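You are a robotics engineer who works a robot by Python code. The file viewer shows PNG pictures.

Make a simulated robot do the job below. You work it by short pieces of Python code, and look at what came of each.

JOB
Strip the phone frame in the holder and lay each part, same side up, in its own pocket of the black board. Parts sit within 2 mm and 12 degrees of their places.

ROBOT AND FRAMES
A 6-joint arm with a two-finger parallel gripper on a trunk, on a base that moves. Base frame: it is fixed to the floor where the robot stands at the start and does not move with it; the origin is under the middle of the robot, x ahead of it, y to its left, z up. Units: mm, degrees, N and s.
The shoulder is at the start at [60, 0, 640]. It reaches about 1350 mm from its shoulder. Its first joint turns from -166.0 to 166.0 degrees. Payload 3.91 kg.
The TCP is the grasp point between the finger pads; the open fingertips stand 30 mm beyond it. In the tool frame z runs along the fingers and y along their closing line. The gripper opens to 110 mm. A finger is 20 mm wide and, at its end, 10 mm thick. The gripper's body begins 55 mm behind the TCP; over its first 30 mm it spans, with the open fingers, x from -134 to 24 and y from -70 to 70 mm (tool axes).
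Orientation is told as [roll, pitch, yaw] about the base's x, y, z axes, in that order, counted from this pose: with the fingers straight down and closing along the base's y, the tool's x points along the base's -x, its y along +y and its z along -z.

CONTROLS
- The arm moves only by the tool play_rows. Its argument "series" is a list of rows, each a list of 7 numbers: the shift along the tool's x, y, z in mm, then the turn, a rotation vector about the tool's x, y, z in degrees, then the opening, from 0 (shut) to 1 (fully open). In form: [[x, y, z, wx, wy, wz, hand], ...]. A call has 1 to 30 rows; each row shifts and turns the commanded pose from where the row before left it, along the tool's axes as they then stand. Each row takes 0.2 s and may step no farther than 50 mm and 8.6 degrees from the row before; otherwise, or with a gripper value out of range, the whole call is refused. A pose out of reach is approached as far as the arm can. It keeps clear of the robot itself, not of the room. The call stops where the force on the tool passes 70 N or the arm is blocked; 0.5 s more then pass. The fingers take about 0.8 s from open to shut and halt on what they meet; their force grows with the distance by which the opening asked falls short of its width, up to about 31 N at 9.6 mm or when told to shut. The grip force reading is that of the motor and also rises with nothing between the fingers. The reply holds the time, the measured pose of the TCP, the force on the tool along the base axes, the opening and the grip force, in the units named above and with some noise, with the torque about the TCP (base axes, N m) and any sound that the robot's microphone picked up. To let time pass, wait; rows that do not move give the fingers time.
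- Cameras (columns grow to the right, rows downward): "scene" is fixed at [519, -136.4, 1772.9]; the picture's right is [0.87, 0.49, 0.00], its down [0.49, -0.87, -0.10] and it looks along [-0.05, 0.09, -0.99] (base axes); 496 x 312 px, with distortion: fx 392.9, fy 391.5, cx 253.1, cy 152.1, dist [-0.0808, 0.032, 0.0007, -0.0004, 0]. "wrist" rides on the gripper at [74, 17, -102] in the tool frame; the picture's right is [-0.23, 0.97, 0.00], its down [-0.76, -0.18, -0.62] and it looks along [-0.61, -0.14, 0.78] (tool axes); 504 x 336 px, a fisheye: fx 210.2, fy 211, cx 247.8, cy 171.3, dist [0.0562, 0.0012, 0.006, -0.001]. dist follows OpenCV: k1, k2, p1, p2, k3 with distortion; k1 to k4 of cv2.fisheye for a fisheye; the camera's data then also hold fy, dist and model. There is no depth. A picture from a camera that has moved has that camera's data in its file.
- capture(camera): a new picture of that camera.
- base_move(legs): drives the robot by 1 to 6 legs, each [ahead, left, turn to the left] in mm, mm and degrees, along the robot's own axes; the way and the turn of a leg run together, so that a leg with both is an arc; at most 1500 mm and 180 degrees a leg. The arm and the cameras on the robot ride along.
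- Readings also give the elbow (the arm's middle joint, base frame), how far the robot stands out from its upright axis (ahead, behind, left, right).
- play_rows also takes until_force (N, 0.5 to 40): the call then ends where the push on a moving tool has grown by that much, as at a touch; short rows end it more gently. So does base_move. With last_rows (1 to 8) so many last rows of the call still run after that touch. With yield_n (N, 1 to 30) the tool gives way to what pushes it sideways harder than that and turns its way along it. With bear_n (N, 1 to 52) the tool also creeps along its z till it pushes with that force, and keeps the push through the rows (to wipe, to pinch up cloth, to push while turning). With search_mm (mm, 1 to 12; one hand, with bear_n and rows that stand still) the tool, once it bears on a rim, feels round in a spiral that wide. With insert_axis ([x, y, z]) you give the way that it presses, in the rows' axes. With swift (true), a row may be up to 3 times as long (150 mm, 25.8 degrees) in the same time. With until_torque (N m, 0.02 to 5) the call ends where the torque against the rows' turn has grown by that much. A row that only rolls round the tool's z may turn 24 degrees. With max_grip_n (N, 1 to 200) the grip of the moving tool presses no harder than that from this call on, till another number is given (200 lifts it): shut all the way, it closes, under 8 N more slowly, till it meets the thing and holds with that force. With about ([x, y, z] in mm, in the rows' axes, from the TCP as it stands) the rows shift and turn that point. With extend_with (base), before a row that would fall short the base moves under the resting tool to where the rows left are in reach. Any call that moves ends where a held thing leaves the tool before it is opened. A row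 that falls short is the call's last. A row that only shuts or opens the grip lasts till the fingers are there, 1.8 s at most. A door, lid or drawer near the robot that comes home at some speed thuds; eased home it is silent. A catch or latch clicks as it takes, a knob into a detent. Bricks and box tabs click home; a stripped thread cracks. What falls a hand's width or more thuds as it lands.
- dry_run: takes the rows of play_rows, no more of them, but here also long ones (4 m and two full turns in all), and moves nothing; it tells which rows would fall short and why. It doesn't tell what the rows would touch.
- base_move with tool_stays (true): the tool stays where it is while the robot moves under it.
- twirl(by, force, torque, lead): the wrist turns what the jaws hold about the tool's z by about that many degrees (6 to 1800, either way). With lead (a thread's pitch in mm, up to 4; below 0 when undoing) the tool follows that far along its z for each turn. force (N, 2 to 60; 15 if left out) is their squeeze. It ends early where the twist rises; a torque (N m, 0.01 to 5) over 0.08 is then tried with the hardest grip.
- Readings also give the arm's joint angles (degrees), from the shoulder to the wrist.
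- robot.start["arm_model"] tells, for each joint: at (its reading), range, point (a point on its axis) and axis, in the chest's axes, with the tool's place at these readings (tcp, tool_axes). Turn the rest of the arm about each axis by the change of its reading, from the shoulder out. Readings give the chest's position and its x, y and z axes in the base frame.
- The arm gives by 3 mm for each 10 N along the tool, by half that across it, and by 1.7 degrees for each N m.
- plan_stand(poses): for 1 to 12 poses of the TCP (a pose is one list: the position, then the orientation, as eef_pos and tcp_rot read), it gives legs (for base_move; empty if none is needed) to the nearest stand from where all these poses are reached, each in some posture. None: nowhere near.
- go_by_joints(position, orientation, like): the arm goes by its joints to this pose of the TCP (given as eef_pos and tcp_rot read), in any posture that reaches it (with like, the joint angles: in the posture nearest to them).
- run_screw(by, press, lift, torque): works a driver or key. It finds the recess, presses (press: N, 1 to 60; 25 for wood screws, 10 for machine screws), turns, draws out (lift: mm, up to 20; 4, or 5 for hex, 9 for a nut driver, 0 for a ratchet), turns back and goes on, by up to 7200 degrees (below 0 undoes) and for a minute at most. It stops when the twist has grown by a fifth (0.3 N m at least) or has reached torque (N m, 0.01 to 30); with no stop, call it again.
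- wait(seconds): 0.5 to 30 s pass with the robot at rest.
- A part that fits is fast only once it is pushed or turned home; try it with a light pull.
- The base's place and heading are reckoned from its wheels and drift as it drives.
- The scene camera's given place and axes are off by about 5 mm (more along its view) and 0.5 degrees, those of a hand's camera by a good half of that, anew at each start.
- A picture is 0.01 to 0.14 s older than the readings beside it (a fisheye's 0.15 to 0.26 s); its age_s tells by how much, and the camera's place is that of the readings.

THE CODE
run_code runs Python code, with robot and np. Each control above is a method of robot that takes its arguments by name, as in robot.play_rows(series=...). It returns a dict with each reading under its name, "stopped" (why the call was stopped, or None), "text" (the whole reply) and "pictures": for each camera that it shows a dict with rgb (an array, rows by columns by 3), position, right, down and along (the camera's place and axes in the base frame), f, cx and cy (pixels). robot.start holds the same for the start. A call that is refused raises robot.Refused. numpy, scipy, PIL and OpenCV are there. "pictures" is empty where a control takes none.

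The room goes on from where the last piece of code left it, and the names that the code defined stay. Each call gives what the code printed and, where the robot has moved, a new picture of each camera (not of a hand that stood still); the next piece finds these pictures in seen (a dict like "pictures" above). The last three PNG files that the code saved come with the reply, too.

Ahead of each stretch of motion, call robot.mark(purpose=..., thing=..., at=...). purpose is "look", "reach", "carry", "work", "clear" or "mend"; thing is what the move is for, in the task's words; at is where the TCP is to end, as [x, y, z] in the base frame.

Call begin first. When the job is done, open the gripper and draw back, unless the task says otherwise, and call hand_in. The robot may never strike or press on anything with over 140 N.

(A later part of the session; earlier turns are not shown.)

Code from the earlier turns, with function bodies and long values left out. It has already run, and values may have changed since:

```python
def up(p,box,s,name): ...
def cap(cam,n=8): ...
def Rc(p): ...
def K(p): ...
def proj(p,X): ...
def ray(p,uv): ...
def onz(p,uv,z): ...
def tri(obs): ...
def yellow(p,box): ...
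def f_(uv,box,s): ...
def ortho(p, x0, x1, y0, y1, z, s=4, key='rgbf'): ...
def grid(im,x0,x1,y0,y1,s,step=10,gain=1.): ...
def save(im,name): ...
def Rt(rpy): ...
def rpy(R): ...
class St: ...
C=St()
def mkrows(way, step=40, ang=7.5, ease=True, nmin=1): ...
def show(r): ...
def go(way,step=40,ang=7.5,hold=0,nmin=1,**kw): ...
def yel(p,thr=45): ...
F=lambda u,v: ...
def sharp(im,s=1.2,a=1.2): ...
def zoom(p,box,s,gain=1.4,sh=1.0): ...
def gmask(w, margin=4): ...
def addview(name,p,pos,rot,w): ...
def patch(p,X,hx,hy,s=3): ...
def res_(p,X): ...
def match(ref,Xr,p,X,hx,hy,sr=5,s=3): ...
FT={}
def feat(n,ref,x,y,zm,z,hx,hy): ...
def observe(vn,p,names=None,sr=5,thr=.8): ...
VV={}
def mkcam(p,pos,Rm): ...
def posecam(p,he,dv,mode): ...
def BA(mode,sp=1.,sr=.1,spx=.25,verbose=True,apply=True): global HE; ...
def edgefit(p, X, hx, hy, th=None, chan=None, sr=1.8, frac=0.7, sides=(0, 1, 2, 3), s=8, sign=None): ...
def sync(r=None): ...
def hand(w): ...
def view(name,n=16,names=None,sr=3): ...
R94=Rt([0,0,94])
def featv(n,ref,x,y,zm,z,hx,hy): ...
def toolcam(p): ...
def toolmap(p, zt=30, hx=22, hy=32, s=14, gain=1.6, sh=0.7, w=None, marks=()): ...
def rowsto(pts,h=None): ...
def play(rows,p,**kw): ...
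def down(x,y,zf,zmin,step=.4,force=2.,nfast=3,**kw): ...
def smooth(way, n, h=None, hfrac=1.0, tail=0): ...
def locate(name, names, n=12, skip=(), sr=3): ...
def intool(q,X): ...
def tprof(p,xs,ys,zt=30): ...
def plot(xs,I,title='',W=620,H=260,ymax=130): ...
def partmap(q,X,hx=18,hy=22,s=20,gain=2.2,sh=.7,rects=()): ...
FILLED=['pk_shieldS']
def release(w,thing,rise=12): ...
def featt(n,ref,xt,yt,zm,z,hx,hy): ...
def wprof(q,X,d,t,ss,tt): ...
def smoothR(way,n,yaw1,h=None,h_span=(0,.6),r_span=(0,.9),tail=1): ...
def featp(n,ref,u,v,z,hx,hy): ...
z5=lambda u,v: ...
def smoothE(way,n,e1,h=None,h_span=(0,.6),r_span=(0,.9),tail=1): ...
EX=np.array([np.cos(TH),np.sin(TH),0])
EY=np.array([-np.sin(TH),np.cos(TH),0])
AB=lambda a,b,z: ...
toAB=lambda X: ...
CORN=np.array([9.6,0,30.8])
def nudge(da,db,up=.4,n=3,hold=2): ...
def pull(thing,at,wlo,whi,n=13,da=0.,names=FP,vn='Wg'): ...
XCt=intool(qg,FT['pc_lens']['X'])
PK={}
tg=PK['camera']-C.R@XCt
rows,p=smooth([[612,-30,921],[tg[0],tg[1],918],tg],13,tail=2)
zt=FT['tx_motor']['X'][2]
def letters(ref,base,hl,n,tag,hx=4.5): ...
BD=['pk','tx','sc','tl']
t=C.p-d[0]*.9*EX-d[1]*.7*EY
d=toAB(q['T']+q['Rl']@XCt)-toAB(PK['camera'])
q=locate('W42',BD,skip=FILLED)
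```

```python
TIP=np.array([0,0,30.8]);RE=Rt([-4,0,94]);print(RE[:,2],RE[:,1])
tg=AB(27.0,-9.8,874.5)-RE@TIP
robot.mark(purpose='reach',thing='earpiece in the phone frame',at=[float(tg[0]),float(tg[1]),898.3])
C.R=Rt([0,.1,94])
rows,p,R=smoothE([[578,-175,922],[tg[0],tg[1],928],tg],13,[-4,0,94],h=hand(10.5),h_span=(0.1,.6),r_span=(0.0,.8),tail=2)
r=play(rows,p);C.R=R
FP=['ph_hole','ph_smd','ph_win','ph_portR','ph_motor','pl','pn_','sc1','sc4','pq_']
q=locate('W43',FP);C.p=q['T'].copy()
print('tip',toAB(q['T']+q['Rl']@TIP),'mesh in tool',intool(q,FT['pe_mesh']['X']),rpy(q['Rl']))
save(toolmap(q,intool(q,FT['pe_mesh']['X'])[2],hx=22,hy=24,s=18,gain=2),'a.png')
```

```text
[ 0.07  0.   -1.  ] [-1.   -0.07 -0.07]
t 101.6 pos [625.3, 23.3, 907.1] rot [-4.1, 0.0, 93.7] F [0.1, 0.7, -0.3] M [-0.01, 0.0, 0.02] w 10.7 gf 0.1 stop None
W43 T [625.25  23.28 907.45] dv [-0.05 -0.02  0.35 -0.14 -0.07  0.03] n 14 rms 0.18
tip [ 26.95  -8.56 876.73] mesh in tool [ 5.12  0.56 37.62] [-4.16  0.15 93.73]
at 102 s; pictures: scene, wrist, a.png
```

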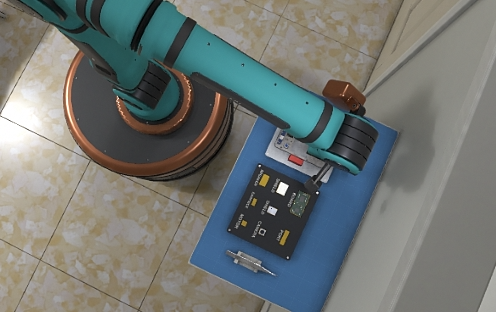

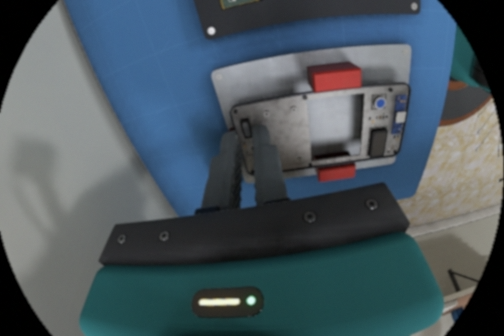

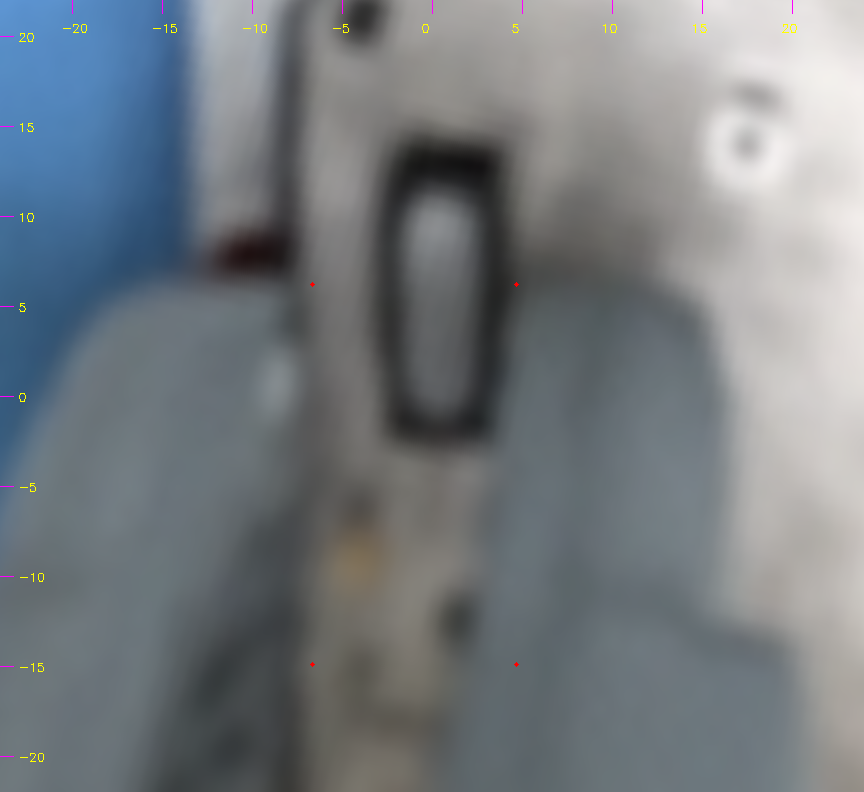

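```python
t=C.p-.7*EY
r=down(t[0],t[1],900.8,894.5,step=.4,nfast=3,force=3.5)
q=locate('W44',FP);C.p=q['T'].copy()
print('tip',toAB(q['T']+q['Rl']@TIP),'mesh in tool',intool(q,FT['pe_mesh']['X']),rpy(q['Rl']))
save(toolmap(q,intool(q,FT['pe_mesh']['X'])[2],hx=22,hy=24,s=18,gain=2),'a.png')
```

```text
t 103.0 pos [625.4, 22.9, 902.0] rot [-4.1, -0.1, 93.7] F [-0.8, 0.8, 1.0] M [0.02, 0.0, -0.02] w 10.7 gf 0.0 stop stopped in row 4: the force on the tool changed by as much as was asked; the commanded pose now lies on the row's line, as far along as the tool got
W44 T [625.77  23.35 902.02] dv [ 0.37  0.45  0.02 -0.13 -0.12  0.11] n 15 rms 0.23
tip [ 27.51  -8.46 871.3 ] mesh in tool [ 5.24  0.73 32.16] [-4.21  0.04 93.81]
at 103 s; pictures: scene, wrist, a.png
```

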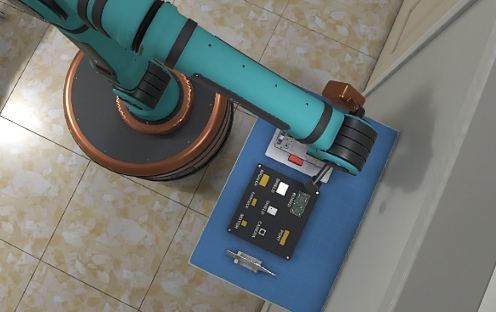

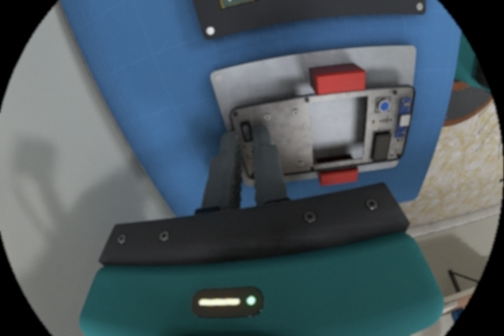

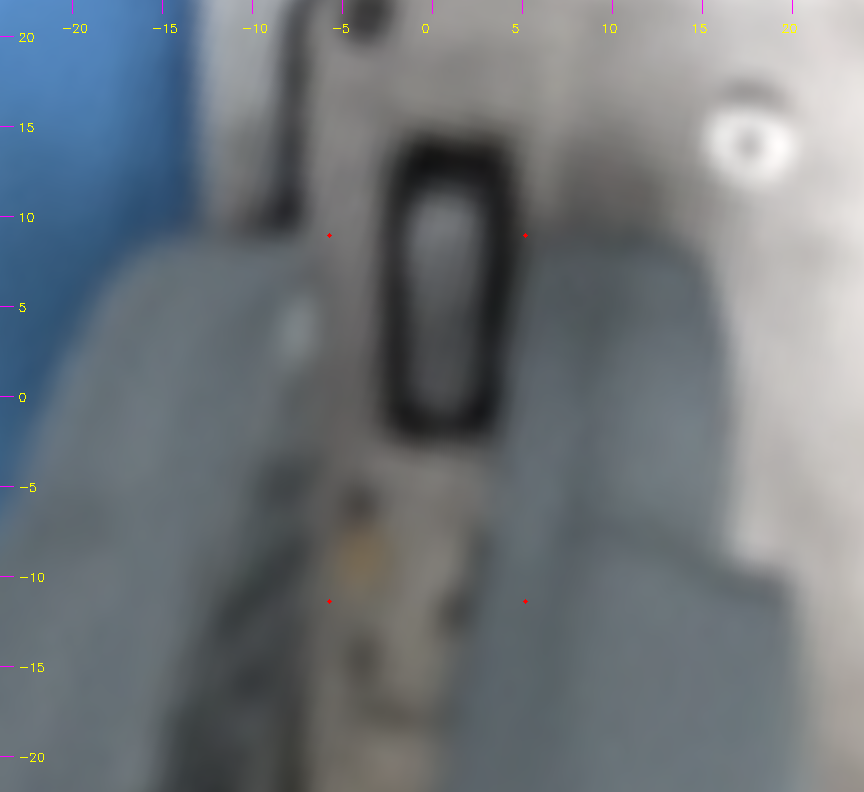

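```python
ims=[]
for z in(866,872):
    ims.append(np.hstack([partmap(VV[v],AB(38,-3,z),hx=16,hy=22,s=10,gain=1.7) for v in('W3','W37','W22')]))
ims.append(np.hstack([partmap(VV[v],AB(38,-3,872),hx=16,hy=22,s=10,gain=1.7) for v in('W10','W30','W4')]))
save(np.vstack(ims),'a.png')
```

```text
at 103 s; pictures: a.png
```

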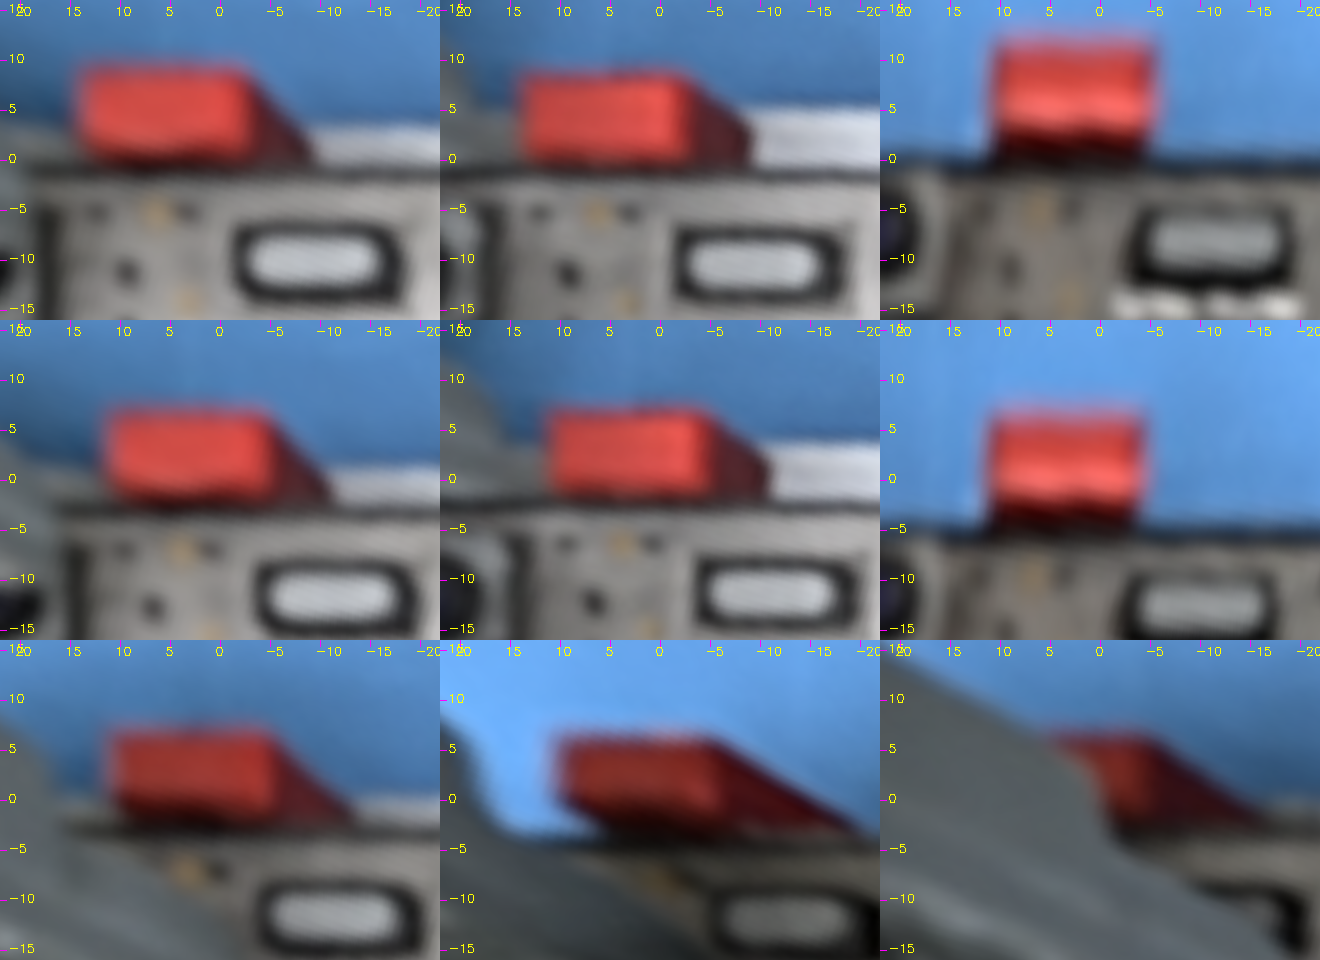

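```python
robot.mark(purpose='mend',thing='earpiece, fingers shifted clear of the end stop',at=[626.8,12.4,898.4])
tg=AB(27.9,-19.5,871.0)-q['Rl']@TIP
pts=[C.p+[0,0,1.2]]+[C.p+(tg-C.p)*u+[0,0,z] for u,z in((.2,1.7),(.5,1.8),(.8,1.6),(.97,1.0),(1,.3),(1,0),(1,0))]
rows,p=rowsto(pts);r=play(rows,p)
q=locate('W45',FP);C.p=q['T'].copy()
print('tip',toAB(q['T']+q['Rl']@TIP),'mesh in tool',intool(q,FT['pe_mesh']['X']),rpy(q['Rl']))
save(toolmap(q,intool(q,FT['pe_mesh']['X'])[2],hx=22,hy=24,s=18,gain=2),'a.png')
```

```text
t 104.7 pos [627.9, 12.0, 902.7] rot [-4.1, -0.1, 93.7] F [1.2, 0.4, 0.5] M [0.0, -0.03, -0.01] w 10.7 gf 0.1 stop None
W45 T [627.21  11.91 902.56] dv [-0.69 -0.09 -0.14 -0.02 -0.01  0.09] n 14 rms 0.12
tip [ 28.09 -19.91 871.84] mesh in tool [-6.2   1.39 32.65] [-4.11 -0.08 93.79]
at 105 s; pictures: scene, wrist, a.png
```

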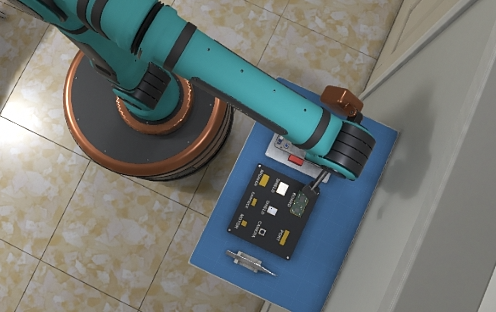

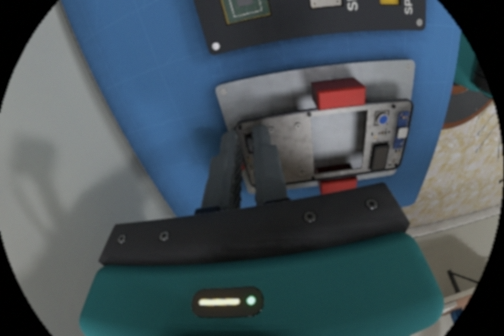

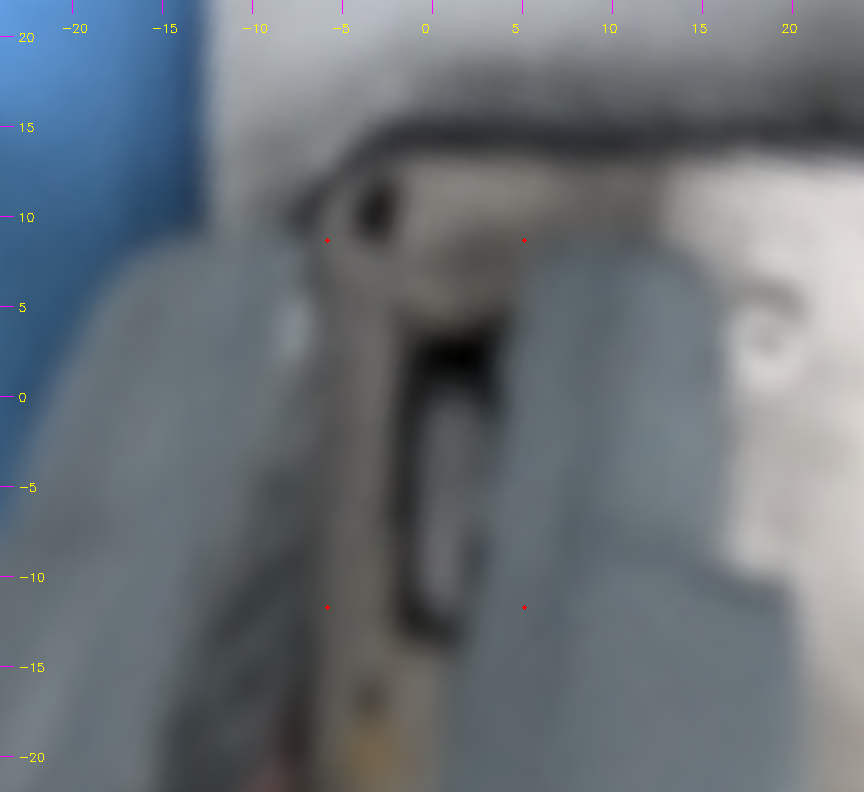

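```python
t=C.p-.4*EX+.2*EY
r=down(t[0],t[1],900.6,894.5,step=.4,nfast=2,force=3.5)
q=locate('W46',FP);C.p=q['T'].copy()
print('tip',toAB(q['T']+q['Rl']@TIP),'mesh in tool',intool(q,FT['pe_mesh']['X']),rpy(q['Rl']))
save(toolmap(q,intool(q,FT['pe_mesh']['X'])[2],hx=22,hy=24,s=18,gain=2),'a.png')
```

```text
t 107.9 pos [626.0, 11.8, 897.9] rot [-4.1, -0.1, 93.7] F [-0.4, 1.0, 1.1] M [0.03, -0.03, 0.01] w 10.6 gf 0.0 stop stopped in row 14: the force on the tool changed by as much as was asked; the commanded pose now lies on the row's line, as far along as the tool got
W46 T [626.74  11.56 897.85] dv [ 0.74 -0.24 -0.05 -0.01 -0.07  0.14] n 13 rms 0.17
tip [ 27.62 -20.22 867.13] mesh in tool [-6.53  0.58 27.99] [-4.16 -0.09 93.84]
at 108 s; pictures: scene, wrist, a.png
```

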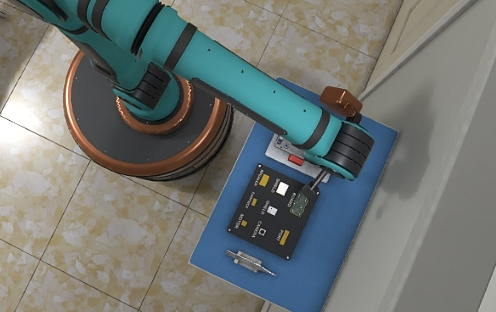

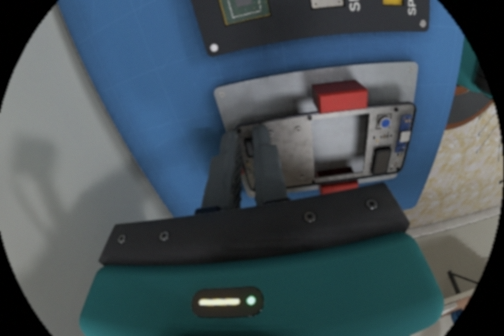

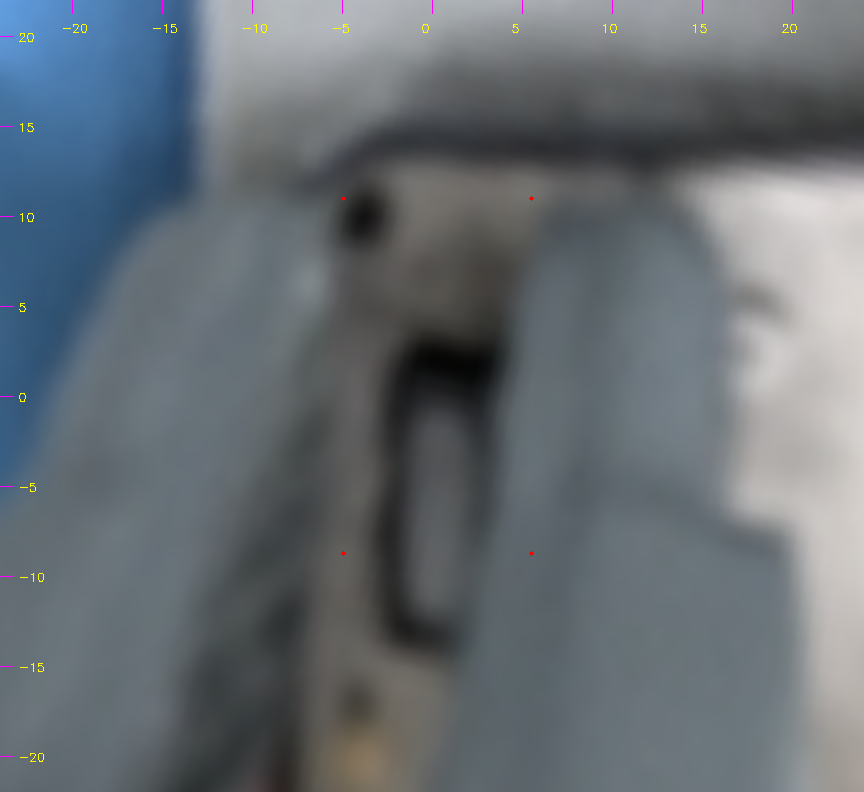

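```python
qg,q=pull('earpiece to its EARPIECE pocket',[523.7,-151.7,884],5.3,7.6,n=10,da=-.6,vn='W47')
XEt=intool(qg,FT['pe_mesh']['X']);print(XEt,toAB(qg['T']+qg['Rl']@TIP))
save(np.hstack([toolmap(x,XEt[2],hx=18,hy=18,s=18,gain=2) for x in(qg,q)]),'a.png')
```

```text
t 108.8 pos [627.1, 10.2, 898.8] rot [-4.1, -0.1, 93.7] F [1.6, -1.5, 0.2] M [-0.02, -0.03, 0.02] w 6.5 gf 10.3 stop None
W47 T [625.88  11.42 898.23] dv [-1.22  1.22 -0.57  0.   -0.03  0.06] n 13 rms 0.16
t 111.1 pos [626.7, 10.0, 912.1] rot [-4.0, -0.2, 93.7] F [0.5, 0.2, 0.1] M [-0.03, 0.02, 0.02] w 6.6 gf 10.2 stop None
   heard: pop
W47u T [625.63  11.88 911.39] dv [-1.07  1.88 -0.71 -0.05 -0.04  0.09] n 16 rms 0.22
[-6.6  -0.27 28.43] [ 26.74 -20.29 867.51]
at 111 s; pictures: scene, wrist, a.png
```

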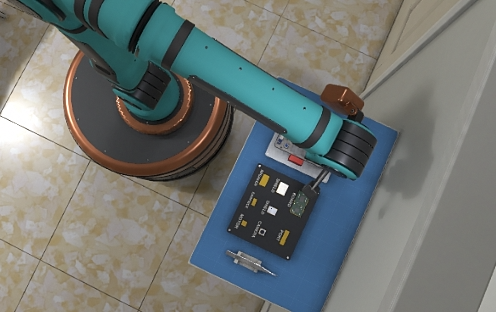

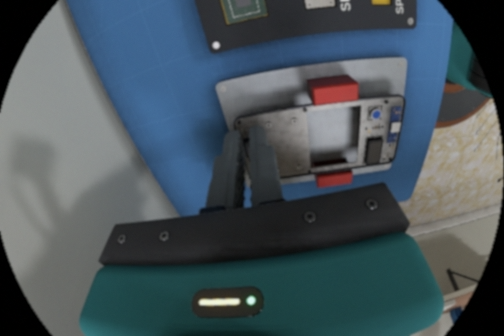

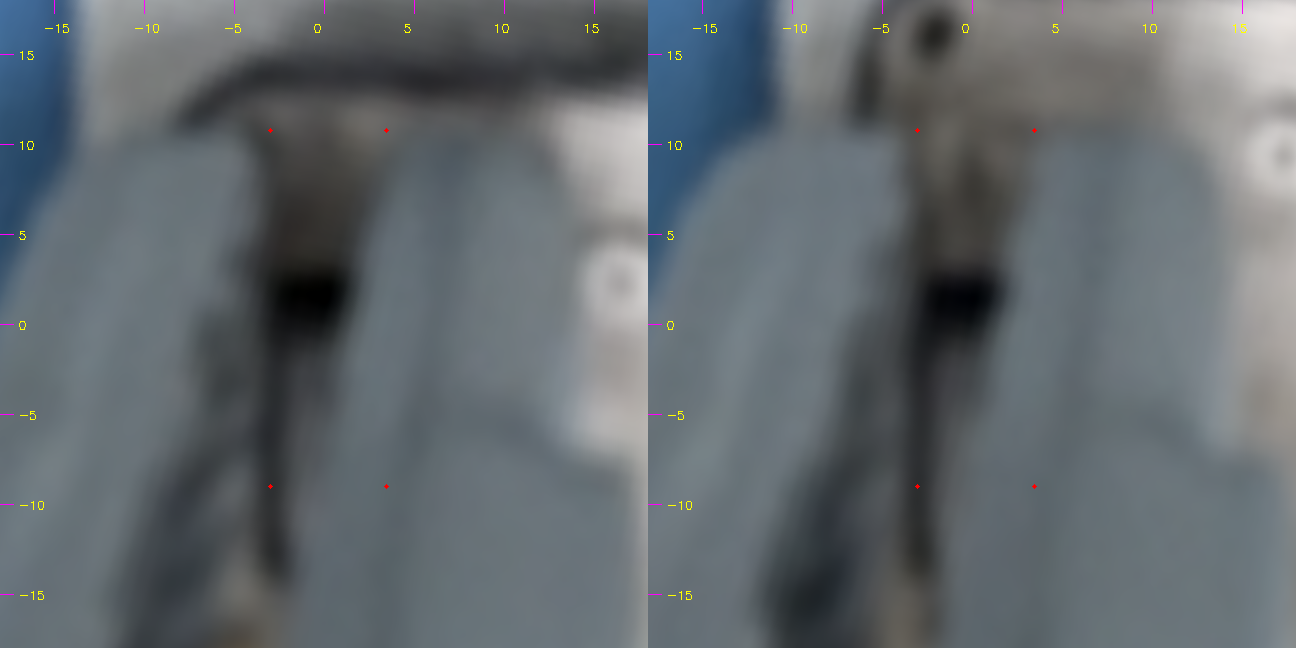

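```python
XEt=np.array([-6.6,-0.1,28.4])
tg=PK['earpiece']-R94@XEt;tg[2]=888.3
rows,p,R=smoothE([[605,-30,921],[tg[0],tg[1],918],tg],13,[0,0,94],r_span=(0.1,.8),tail=2)
r=play(rows,p);C.R=R
q=locate('W48',BD,skip=FILLED+['pk_earpiece']);C.p=q['T'].copy()
d=toAB(q['T']+q['Rl']@XEt)-toAB(PK['earpiece']);print('part - pocket',d,rpy(q['Rl']))
save(toolmap(q,28.4,hx=18,hy=18,s=18,gain=2.5),'a.png')
```

```text
t 114.1 pos [524.9, -152.8, 889.1] rot [-0.1, 0.3, 94.1] F [0.1, -0.1, -1.2] M [-0.01, 0.0, 0.02] w 6.6 gf 10.6 stop None
W48 T [ 523.94 -152.12  889.14] dv [-0.96  0.68  0.04  0.04  0.09 -0.12] n 18 rms 0.12
part - pocket [ 0.33 -0.51 10.31] [-0.01  0.26 93.98]
at 114 s; pictures: scene, wrist, a.png
```

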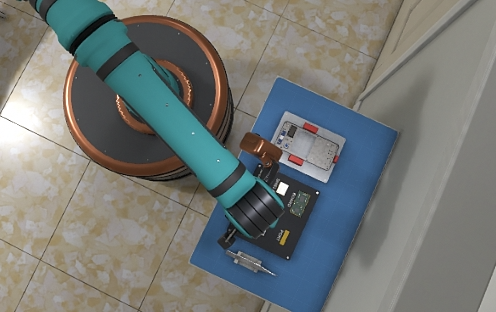

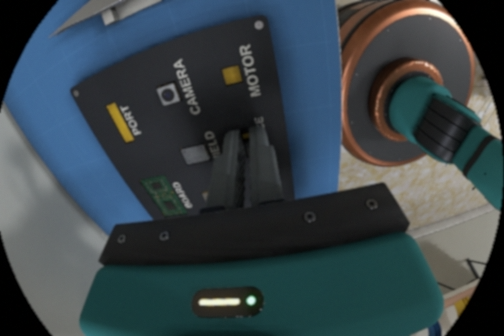

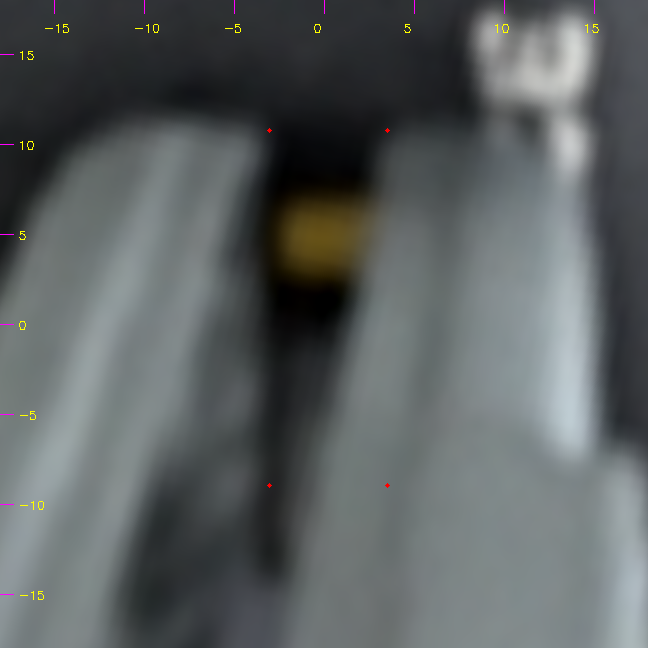

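```python
t=C.p-.35*EX+.2*EY
r=down(t[0],t[1],885.6,880,step=.4,nfast=2,force=2.2)
q=locate('W49',BD,skip=FILLED+['pk_earpiece']);C.p=q['T'].copy()
d=toAB(q['T']+q['Rl']@XEt)-toAB(PK['earpiece']);print('part - pocket',d,rpy(q['Rl']))
save(toolmap(q,28.4,hx=18,hy=18,s=18,gain=2.5),'a.png')
```

```text
t 116.7 pos [522.7, -152.1, 883.9] rot [-0.1, 0.2, 94.1] F [1.8, 0.0, 1.1] M [0.02, -0.02, -0.05] w 6.6 gf 10.4 stop stopped in row 11: the force on the tool changed by as much as was asked; the commanded pose now lies on the row's line, as far along as the tool got
W49 T [ 523.05 -151.72  883.23] dv [ 0.35  0.38 -0.67  0.03  0.06 -0.13] n 18 rms 0.12
part - pocket [-0.51 -0.01  4.41] [-0.04  0.17 93.97]
at 117 s; pictures: scene, wrist, a.png
```

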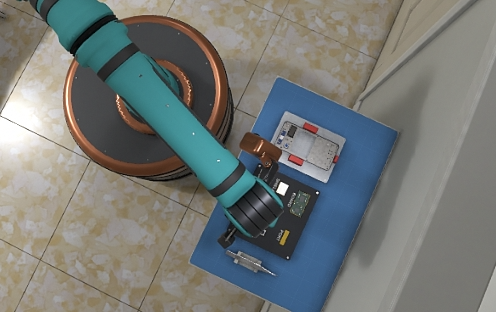

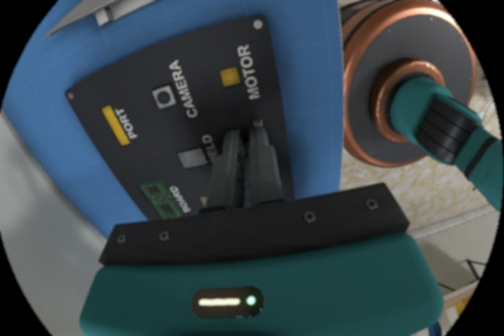

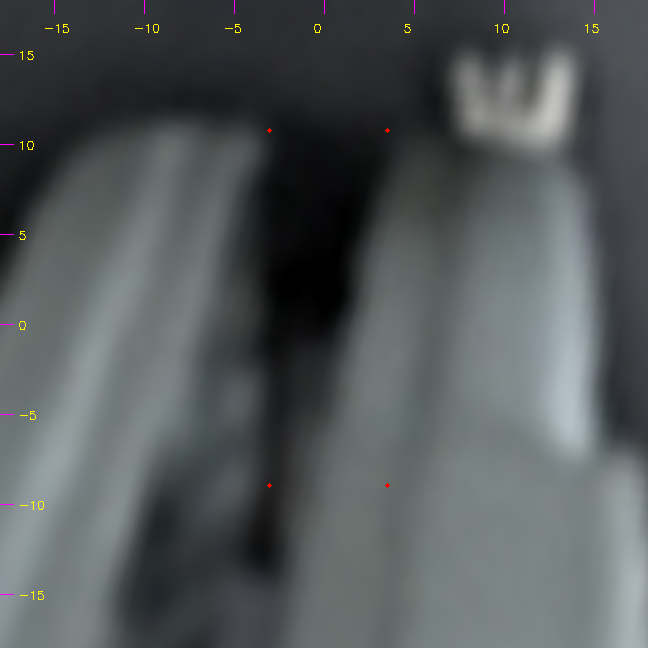

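```python
r=release(14,'earpiece')
FILLED.append('pk_earpiece')
q=locate('W50',BD,skip=FILLED);C.p=q['T'].copy()
save(partmap(q,PK['earpiece']+[0,0,3.7],hx=14,hy=18,s=20,gain=2.8,rects=[(3.5,7.9)]),'a.png')
save(np.vstack([partmap(VV[v],AB(-84,0,869.5),hx=24,hy=40,s=13,gain=1.3) for v in('W22','W16')]),'b.png')
save(np.vstack([partmap(VV[v],AB(-84,0,869.5),hx=24,hy=40,s=13,gain=1.3) for v in('W30','W37')]),'c.png')
```

```text
t 118.5 pos [522.3, -152.7, 895.6] rot [-0.1, 0.2, 94.1] F [0.2, 0.3, -0.4] M [0.0, -0.03, 0.01] w 13.3 gf 0.0 stop None
W50 T [ 523.1  -151.62  894.75] dv [ 0.8   1.08 -0.85  0.02  0.05 -0.15] n 18 rms 0.12
at 119 s; pictures: scene, wrist, a.png, b.png, c.png
```

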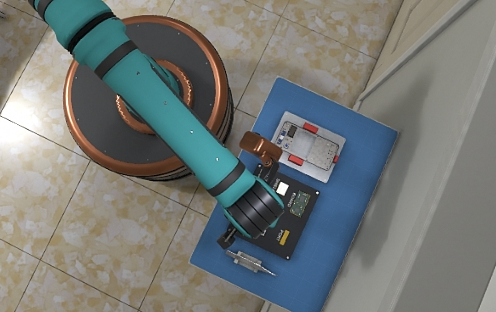

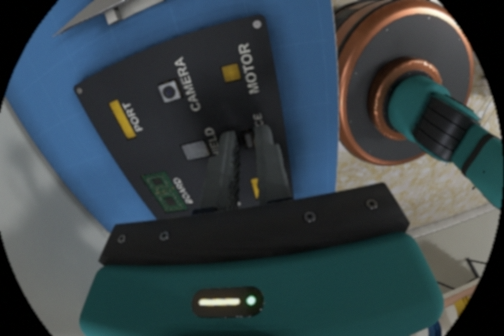

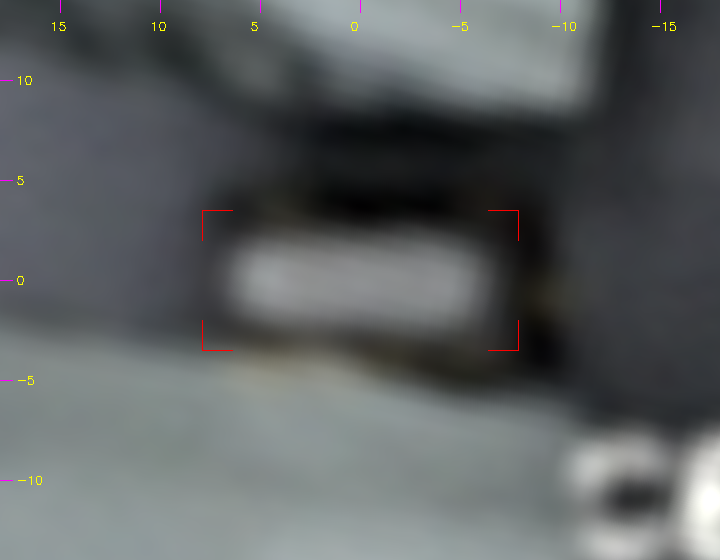

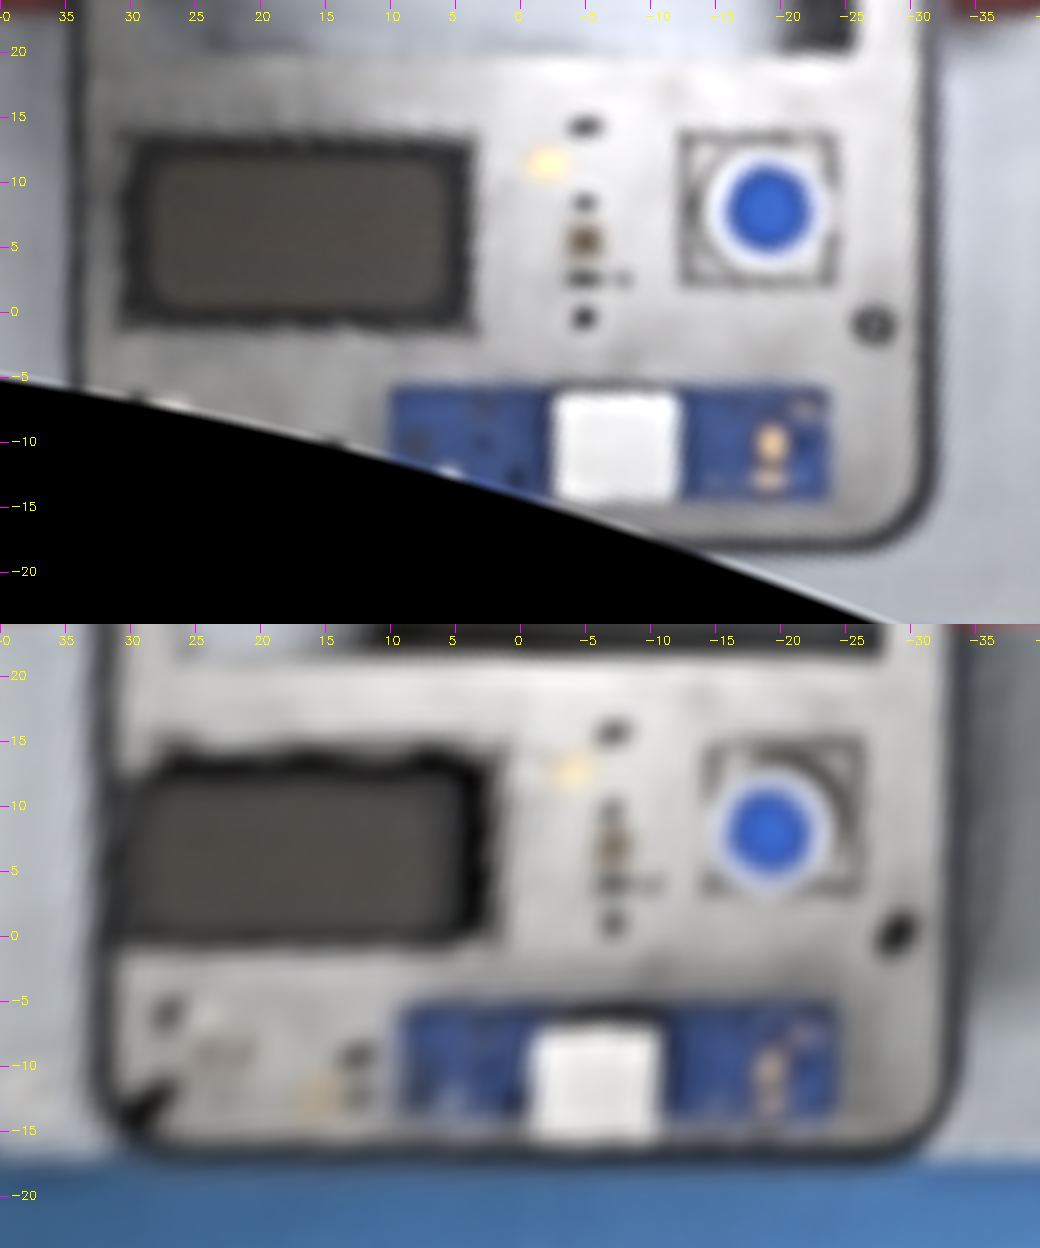

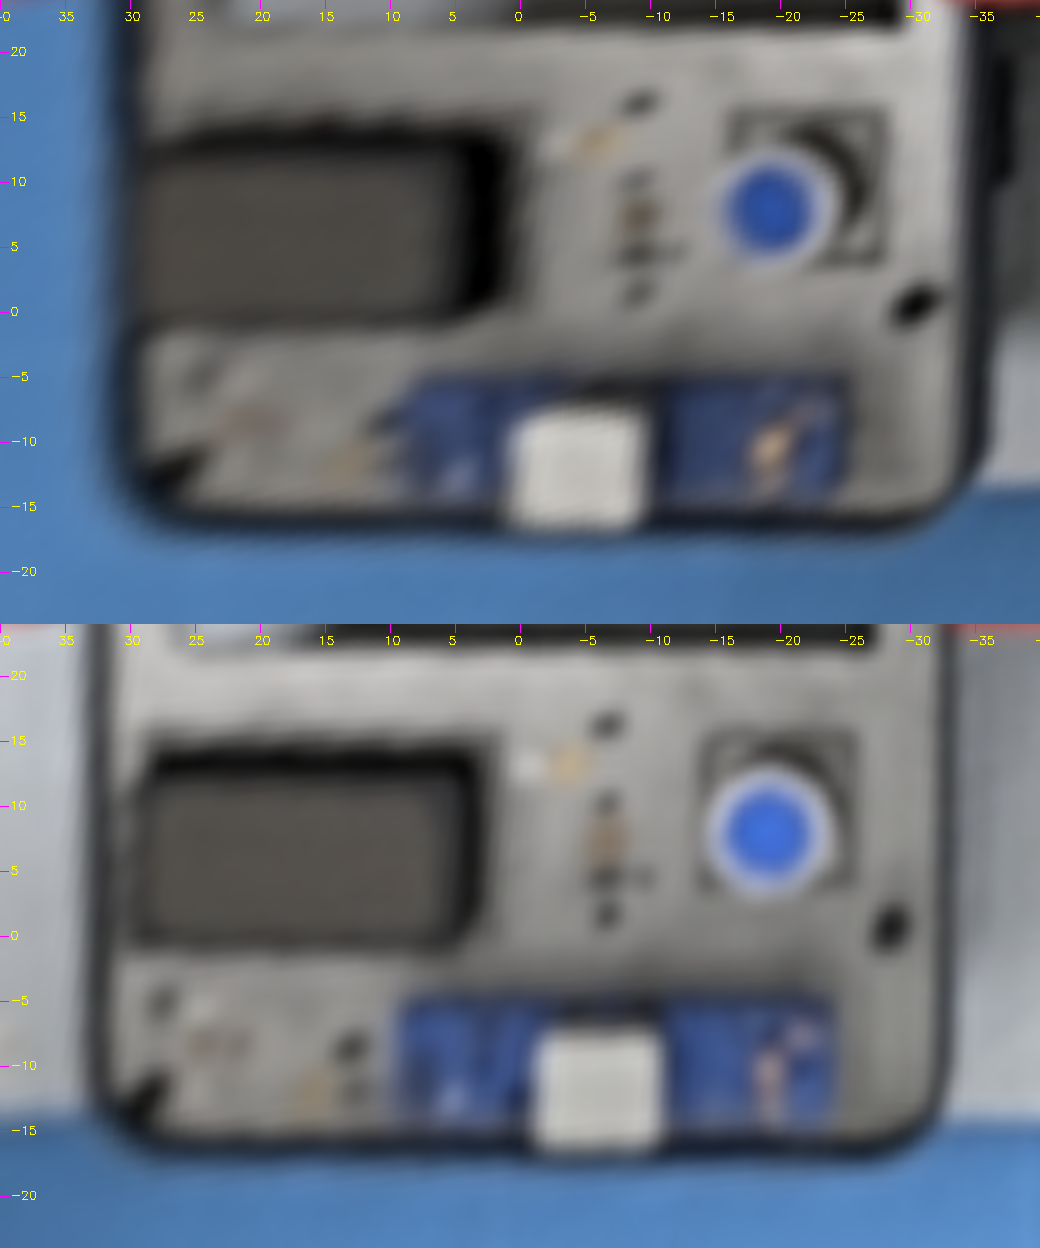

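```python
RS=Rt([0,-3,94]);tg=AB(-78,12.0,874.5)-RS@CORN;print(tg)
robot.mark(purpose='reach',thing='speaker in the phone frame',at=[float(tg[0]),float(tg[1]),898.5])
C.R=Rt([-.05,.15,94])
rows,p,R=smoothE([[523,-130,922],[tg[0],tg[1],928],tg],12,[0,-3,94],h=hand(18),h_span=(0.1,.6),r_span=(0.0,.8),tail=2)
r=play(rows,p);C.R=R
FQ=['ph_hole','ph_smd','ph_win','ph_portR','ph_motor','pl','pn_','sc1','sc4','pq_']
q=locate('W51',FQ);C.p=q['T'].copy()
print('corner',toAB(q['T']+q['Rl']@CORN),rpy(q['Rl']))
save(partmap(q,AB(-84,8,869.6),hx=24,hy=36,s=15,gain=1.6),'a.png');save(zoom(q,(130,20,380,200),5,1.3,.7),'b.png')
```

```text
[520.8   44.49 905.76]
t 121.9 pos [521.2, 44.3, 906.2] rot [-0.3, -3.1, 93.8] F [-0.6, 0.0, -0.4] M [0.01, -0.03, -0.01] w 17.3 gf 0.1 stop None
W51 T [521.5   45.79 906.34] dv [0.3  1.49 0.14 0.   0.01 0.04] n 11 rms 0.3
corner [-77.08  13.31 875.07] [-0.29 -3.1  93.84]
at 122 s; pictures: scene, wrist, a.png, b.png
```

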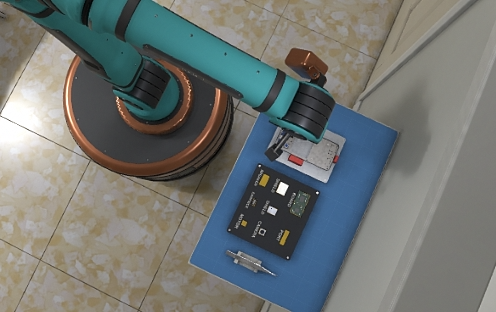

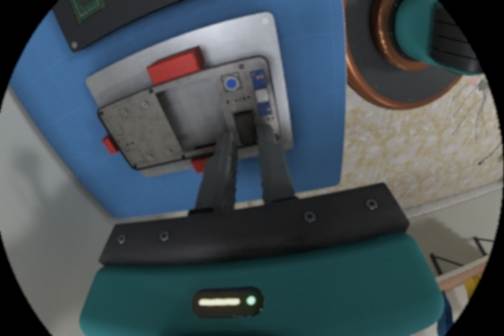

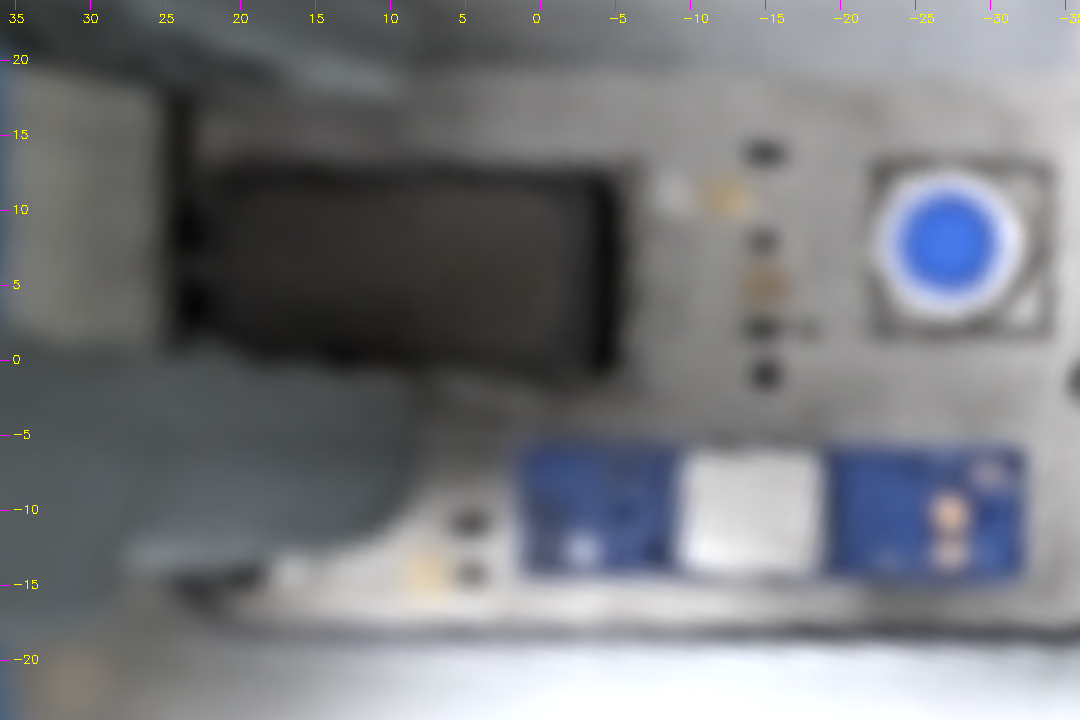

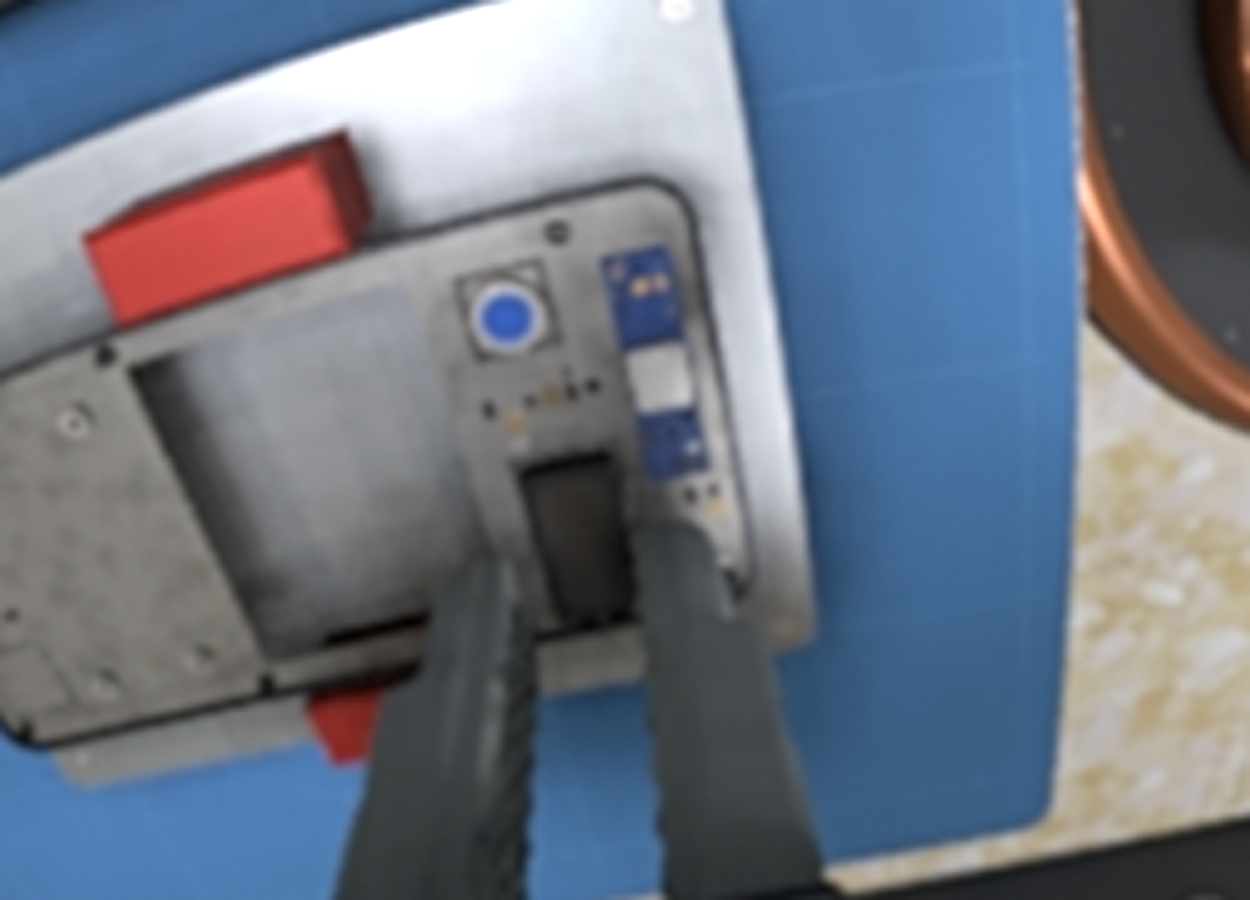

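```python
t=C.p-.9*EX-1.4*EY
r=down(t[0],t[1],901,894.5,step=.4,nfast=3,force=2.8)
q=locate('W52',FQ);C.p=q['T'].copy()
print('corner',toAB(q['T']+q['Rl']@CORN),rpy(q['Rl']))
save(partmap(q,AB(-84,8,869.6),hx=24,hy=36,s=15,gain=1.6),'a.png')
```

```text
t 126.0 pos [519.6, 41.9, 899.0] rot [-0.3, -3.1, 93.8] F [-0.2, 0.2, 1.5] M [0.0, -0.01, -0.01] w 17.3 gf 0.1 stop stopped in row 18: the force on the tool changed by as much as was asked; the commanded pose now lies on the row's line, as far along as the tool got
W52 T [520.32  43.12 897.53] dv [ 0.72  1.22 -1.47  0.02  0.05  0.04] n 10 rms 0.26
corner [-78.46  10.74 866.26] [-0.25 -3.12 93.84]
at 126 s; pictures: scene, wrist, a.png
```

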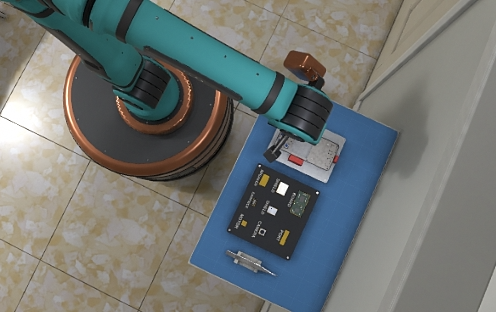

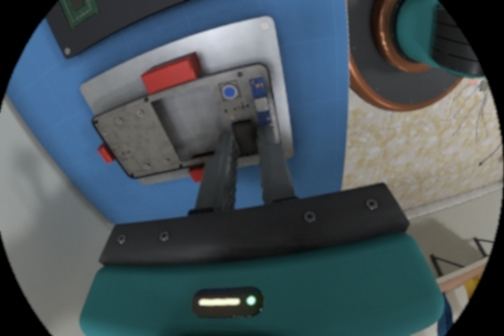

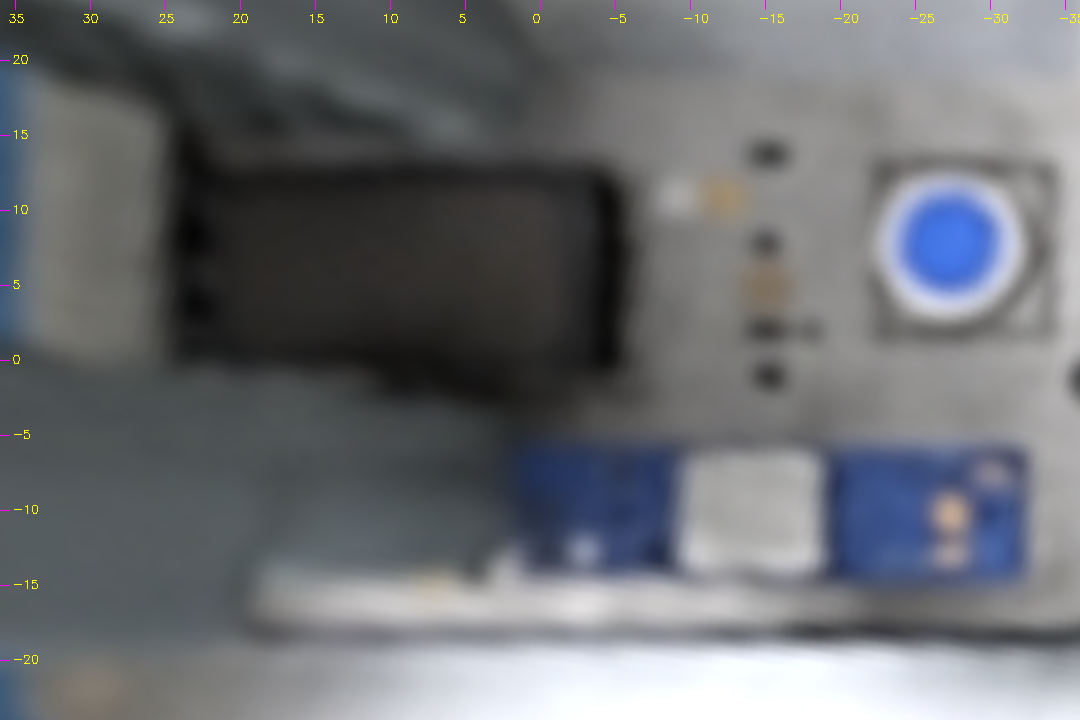

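```python
rows,p=rowsto([C.p+.3*EX+.3*EY+[0,0,.8],C.p+.5*EX+.4*EY+[0,0,1.3]]);rows+=[[0,0,0,0,0,0,0.0]]
r=play(rows,p,max_grip_n=13)
qg=locate('W53',FQ);C.p=qg['T'].copy();print('corner',toAB(qg['T']+qg['Rl']@CORN))
XSt=intool(qg,AB(-77.9,17.0,869.6));print(XSt)
q=qg
if 12.5<r['width']<14.6 and (qg['T']+qg['Rl']@CORN)[2]<867.9:
    robot.mark(purpose='carry',thing='speaker to its SPEAKER pocket',at=[519.3,-86.8,884])
    rows,p=rowsto([C.p+[0,0,dz] for dz in(.7,1.5,2.5,3.7,5.5,8,11,14)])
    r=play(rows,p)
    q=locate('W54',FQ);C.p=q['T'].copy()
save(np.hstack([partmap(x,x['T']+x['Rl']@XSt,hx=16,hy=20,s=16,gain=2.2,rects=[(7,13)]) for x in(qg,q)]),'a.png')
```

```text
t 126.8 pos [519.6, 45.0, 899.5] rot [-0.1, -3.0, 93.8] F [-3.2, 0.0, -0.5] M [-0.04, 0.07, 0.0] w 13.2 gf 11.7 stop None
W53 T [520.52  43.8  898.62] dv [ 0.92 -1.2  -0.88  0.02 -0.01  0.1 ] n 9 rms 0.17
corner [-78.28  11.34 867.36]
[ 3.83 -0.38 28.86]
t 128.9 pos [521.1, 43.6, 912.4] rot [-0.2, -3.0, 93.8] F [-0.1, -1.2, 0.0] M [-0.01, -0.01, -0.02] w 13.1 gf 11.3 stop None
   heard: pop
W54 T [521.07  43.55 911.44] dv [-0.03 -0.05 -0.96 -0.    0.02  0.03] n 9 rms 0.31
at 129 s; pictures: scene, wrist, a.png
```

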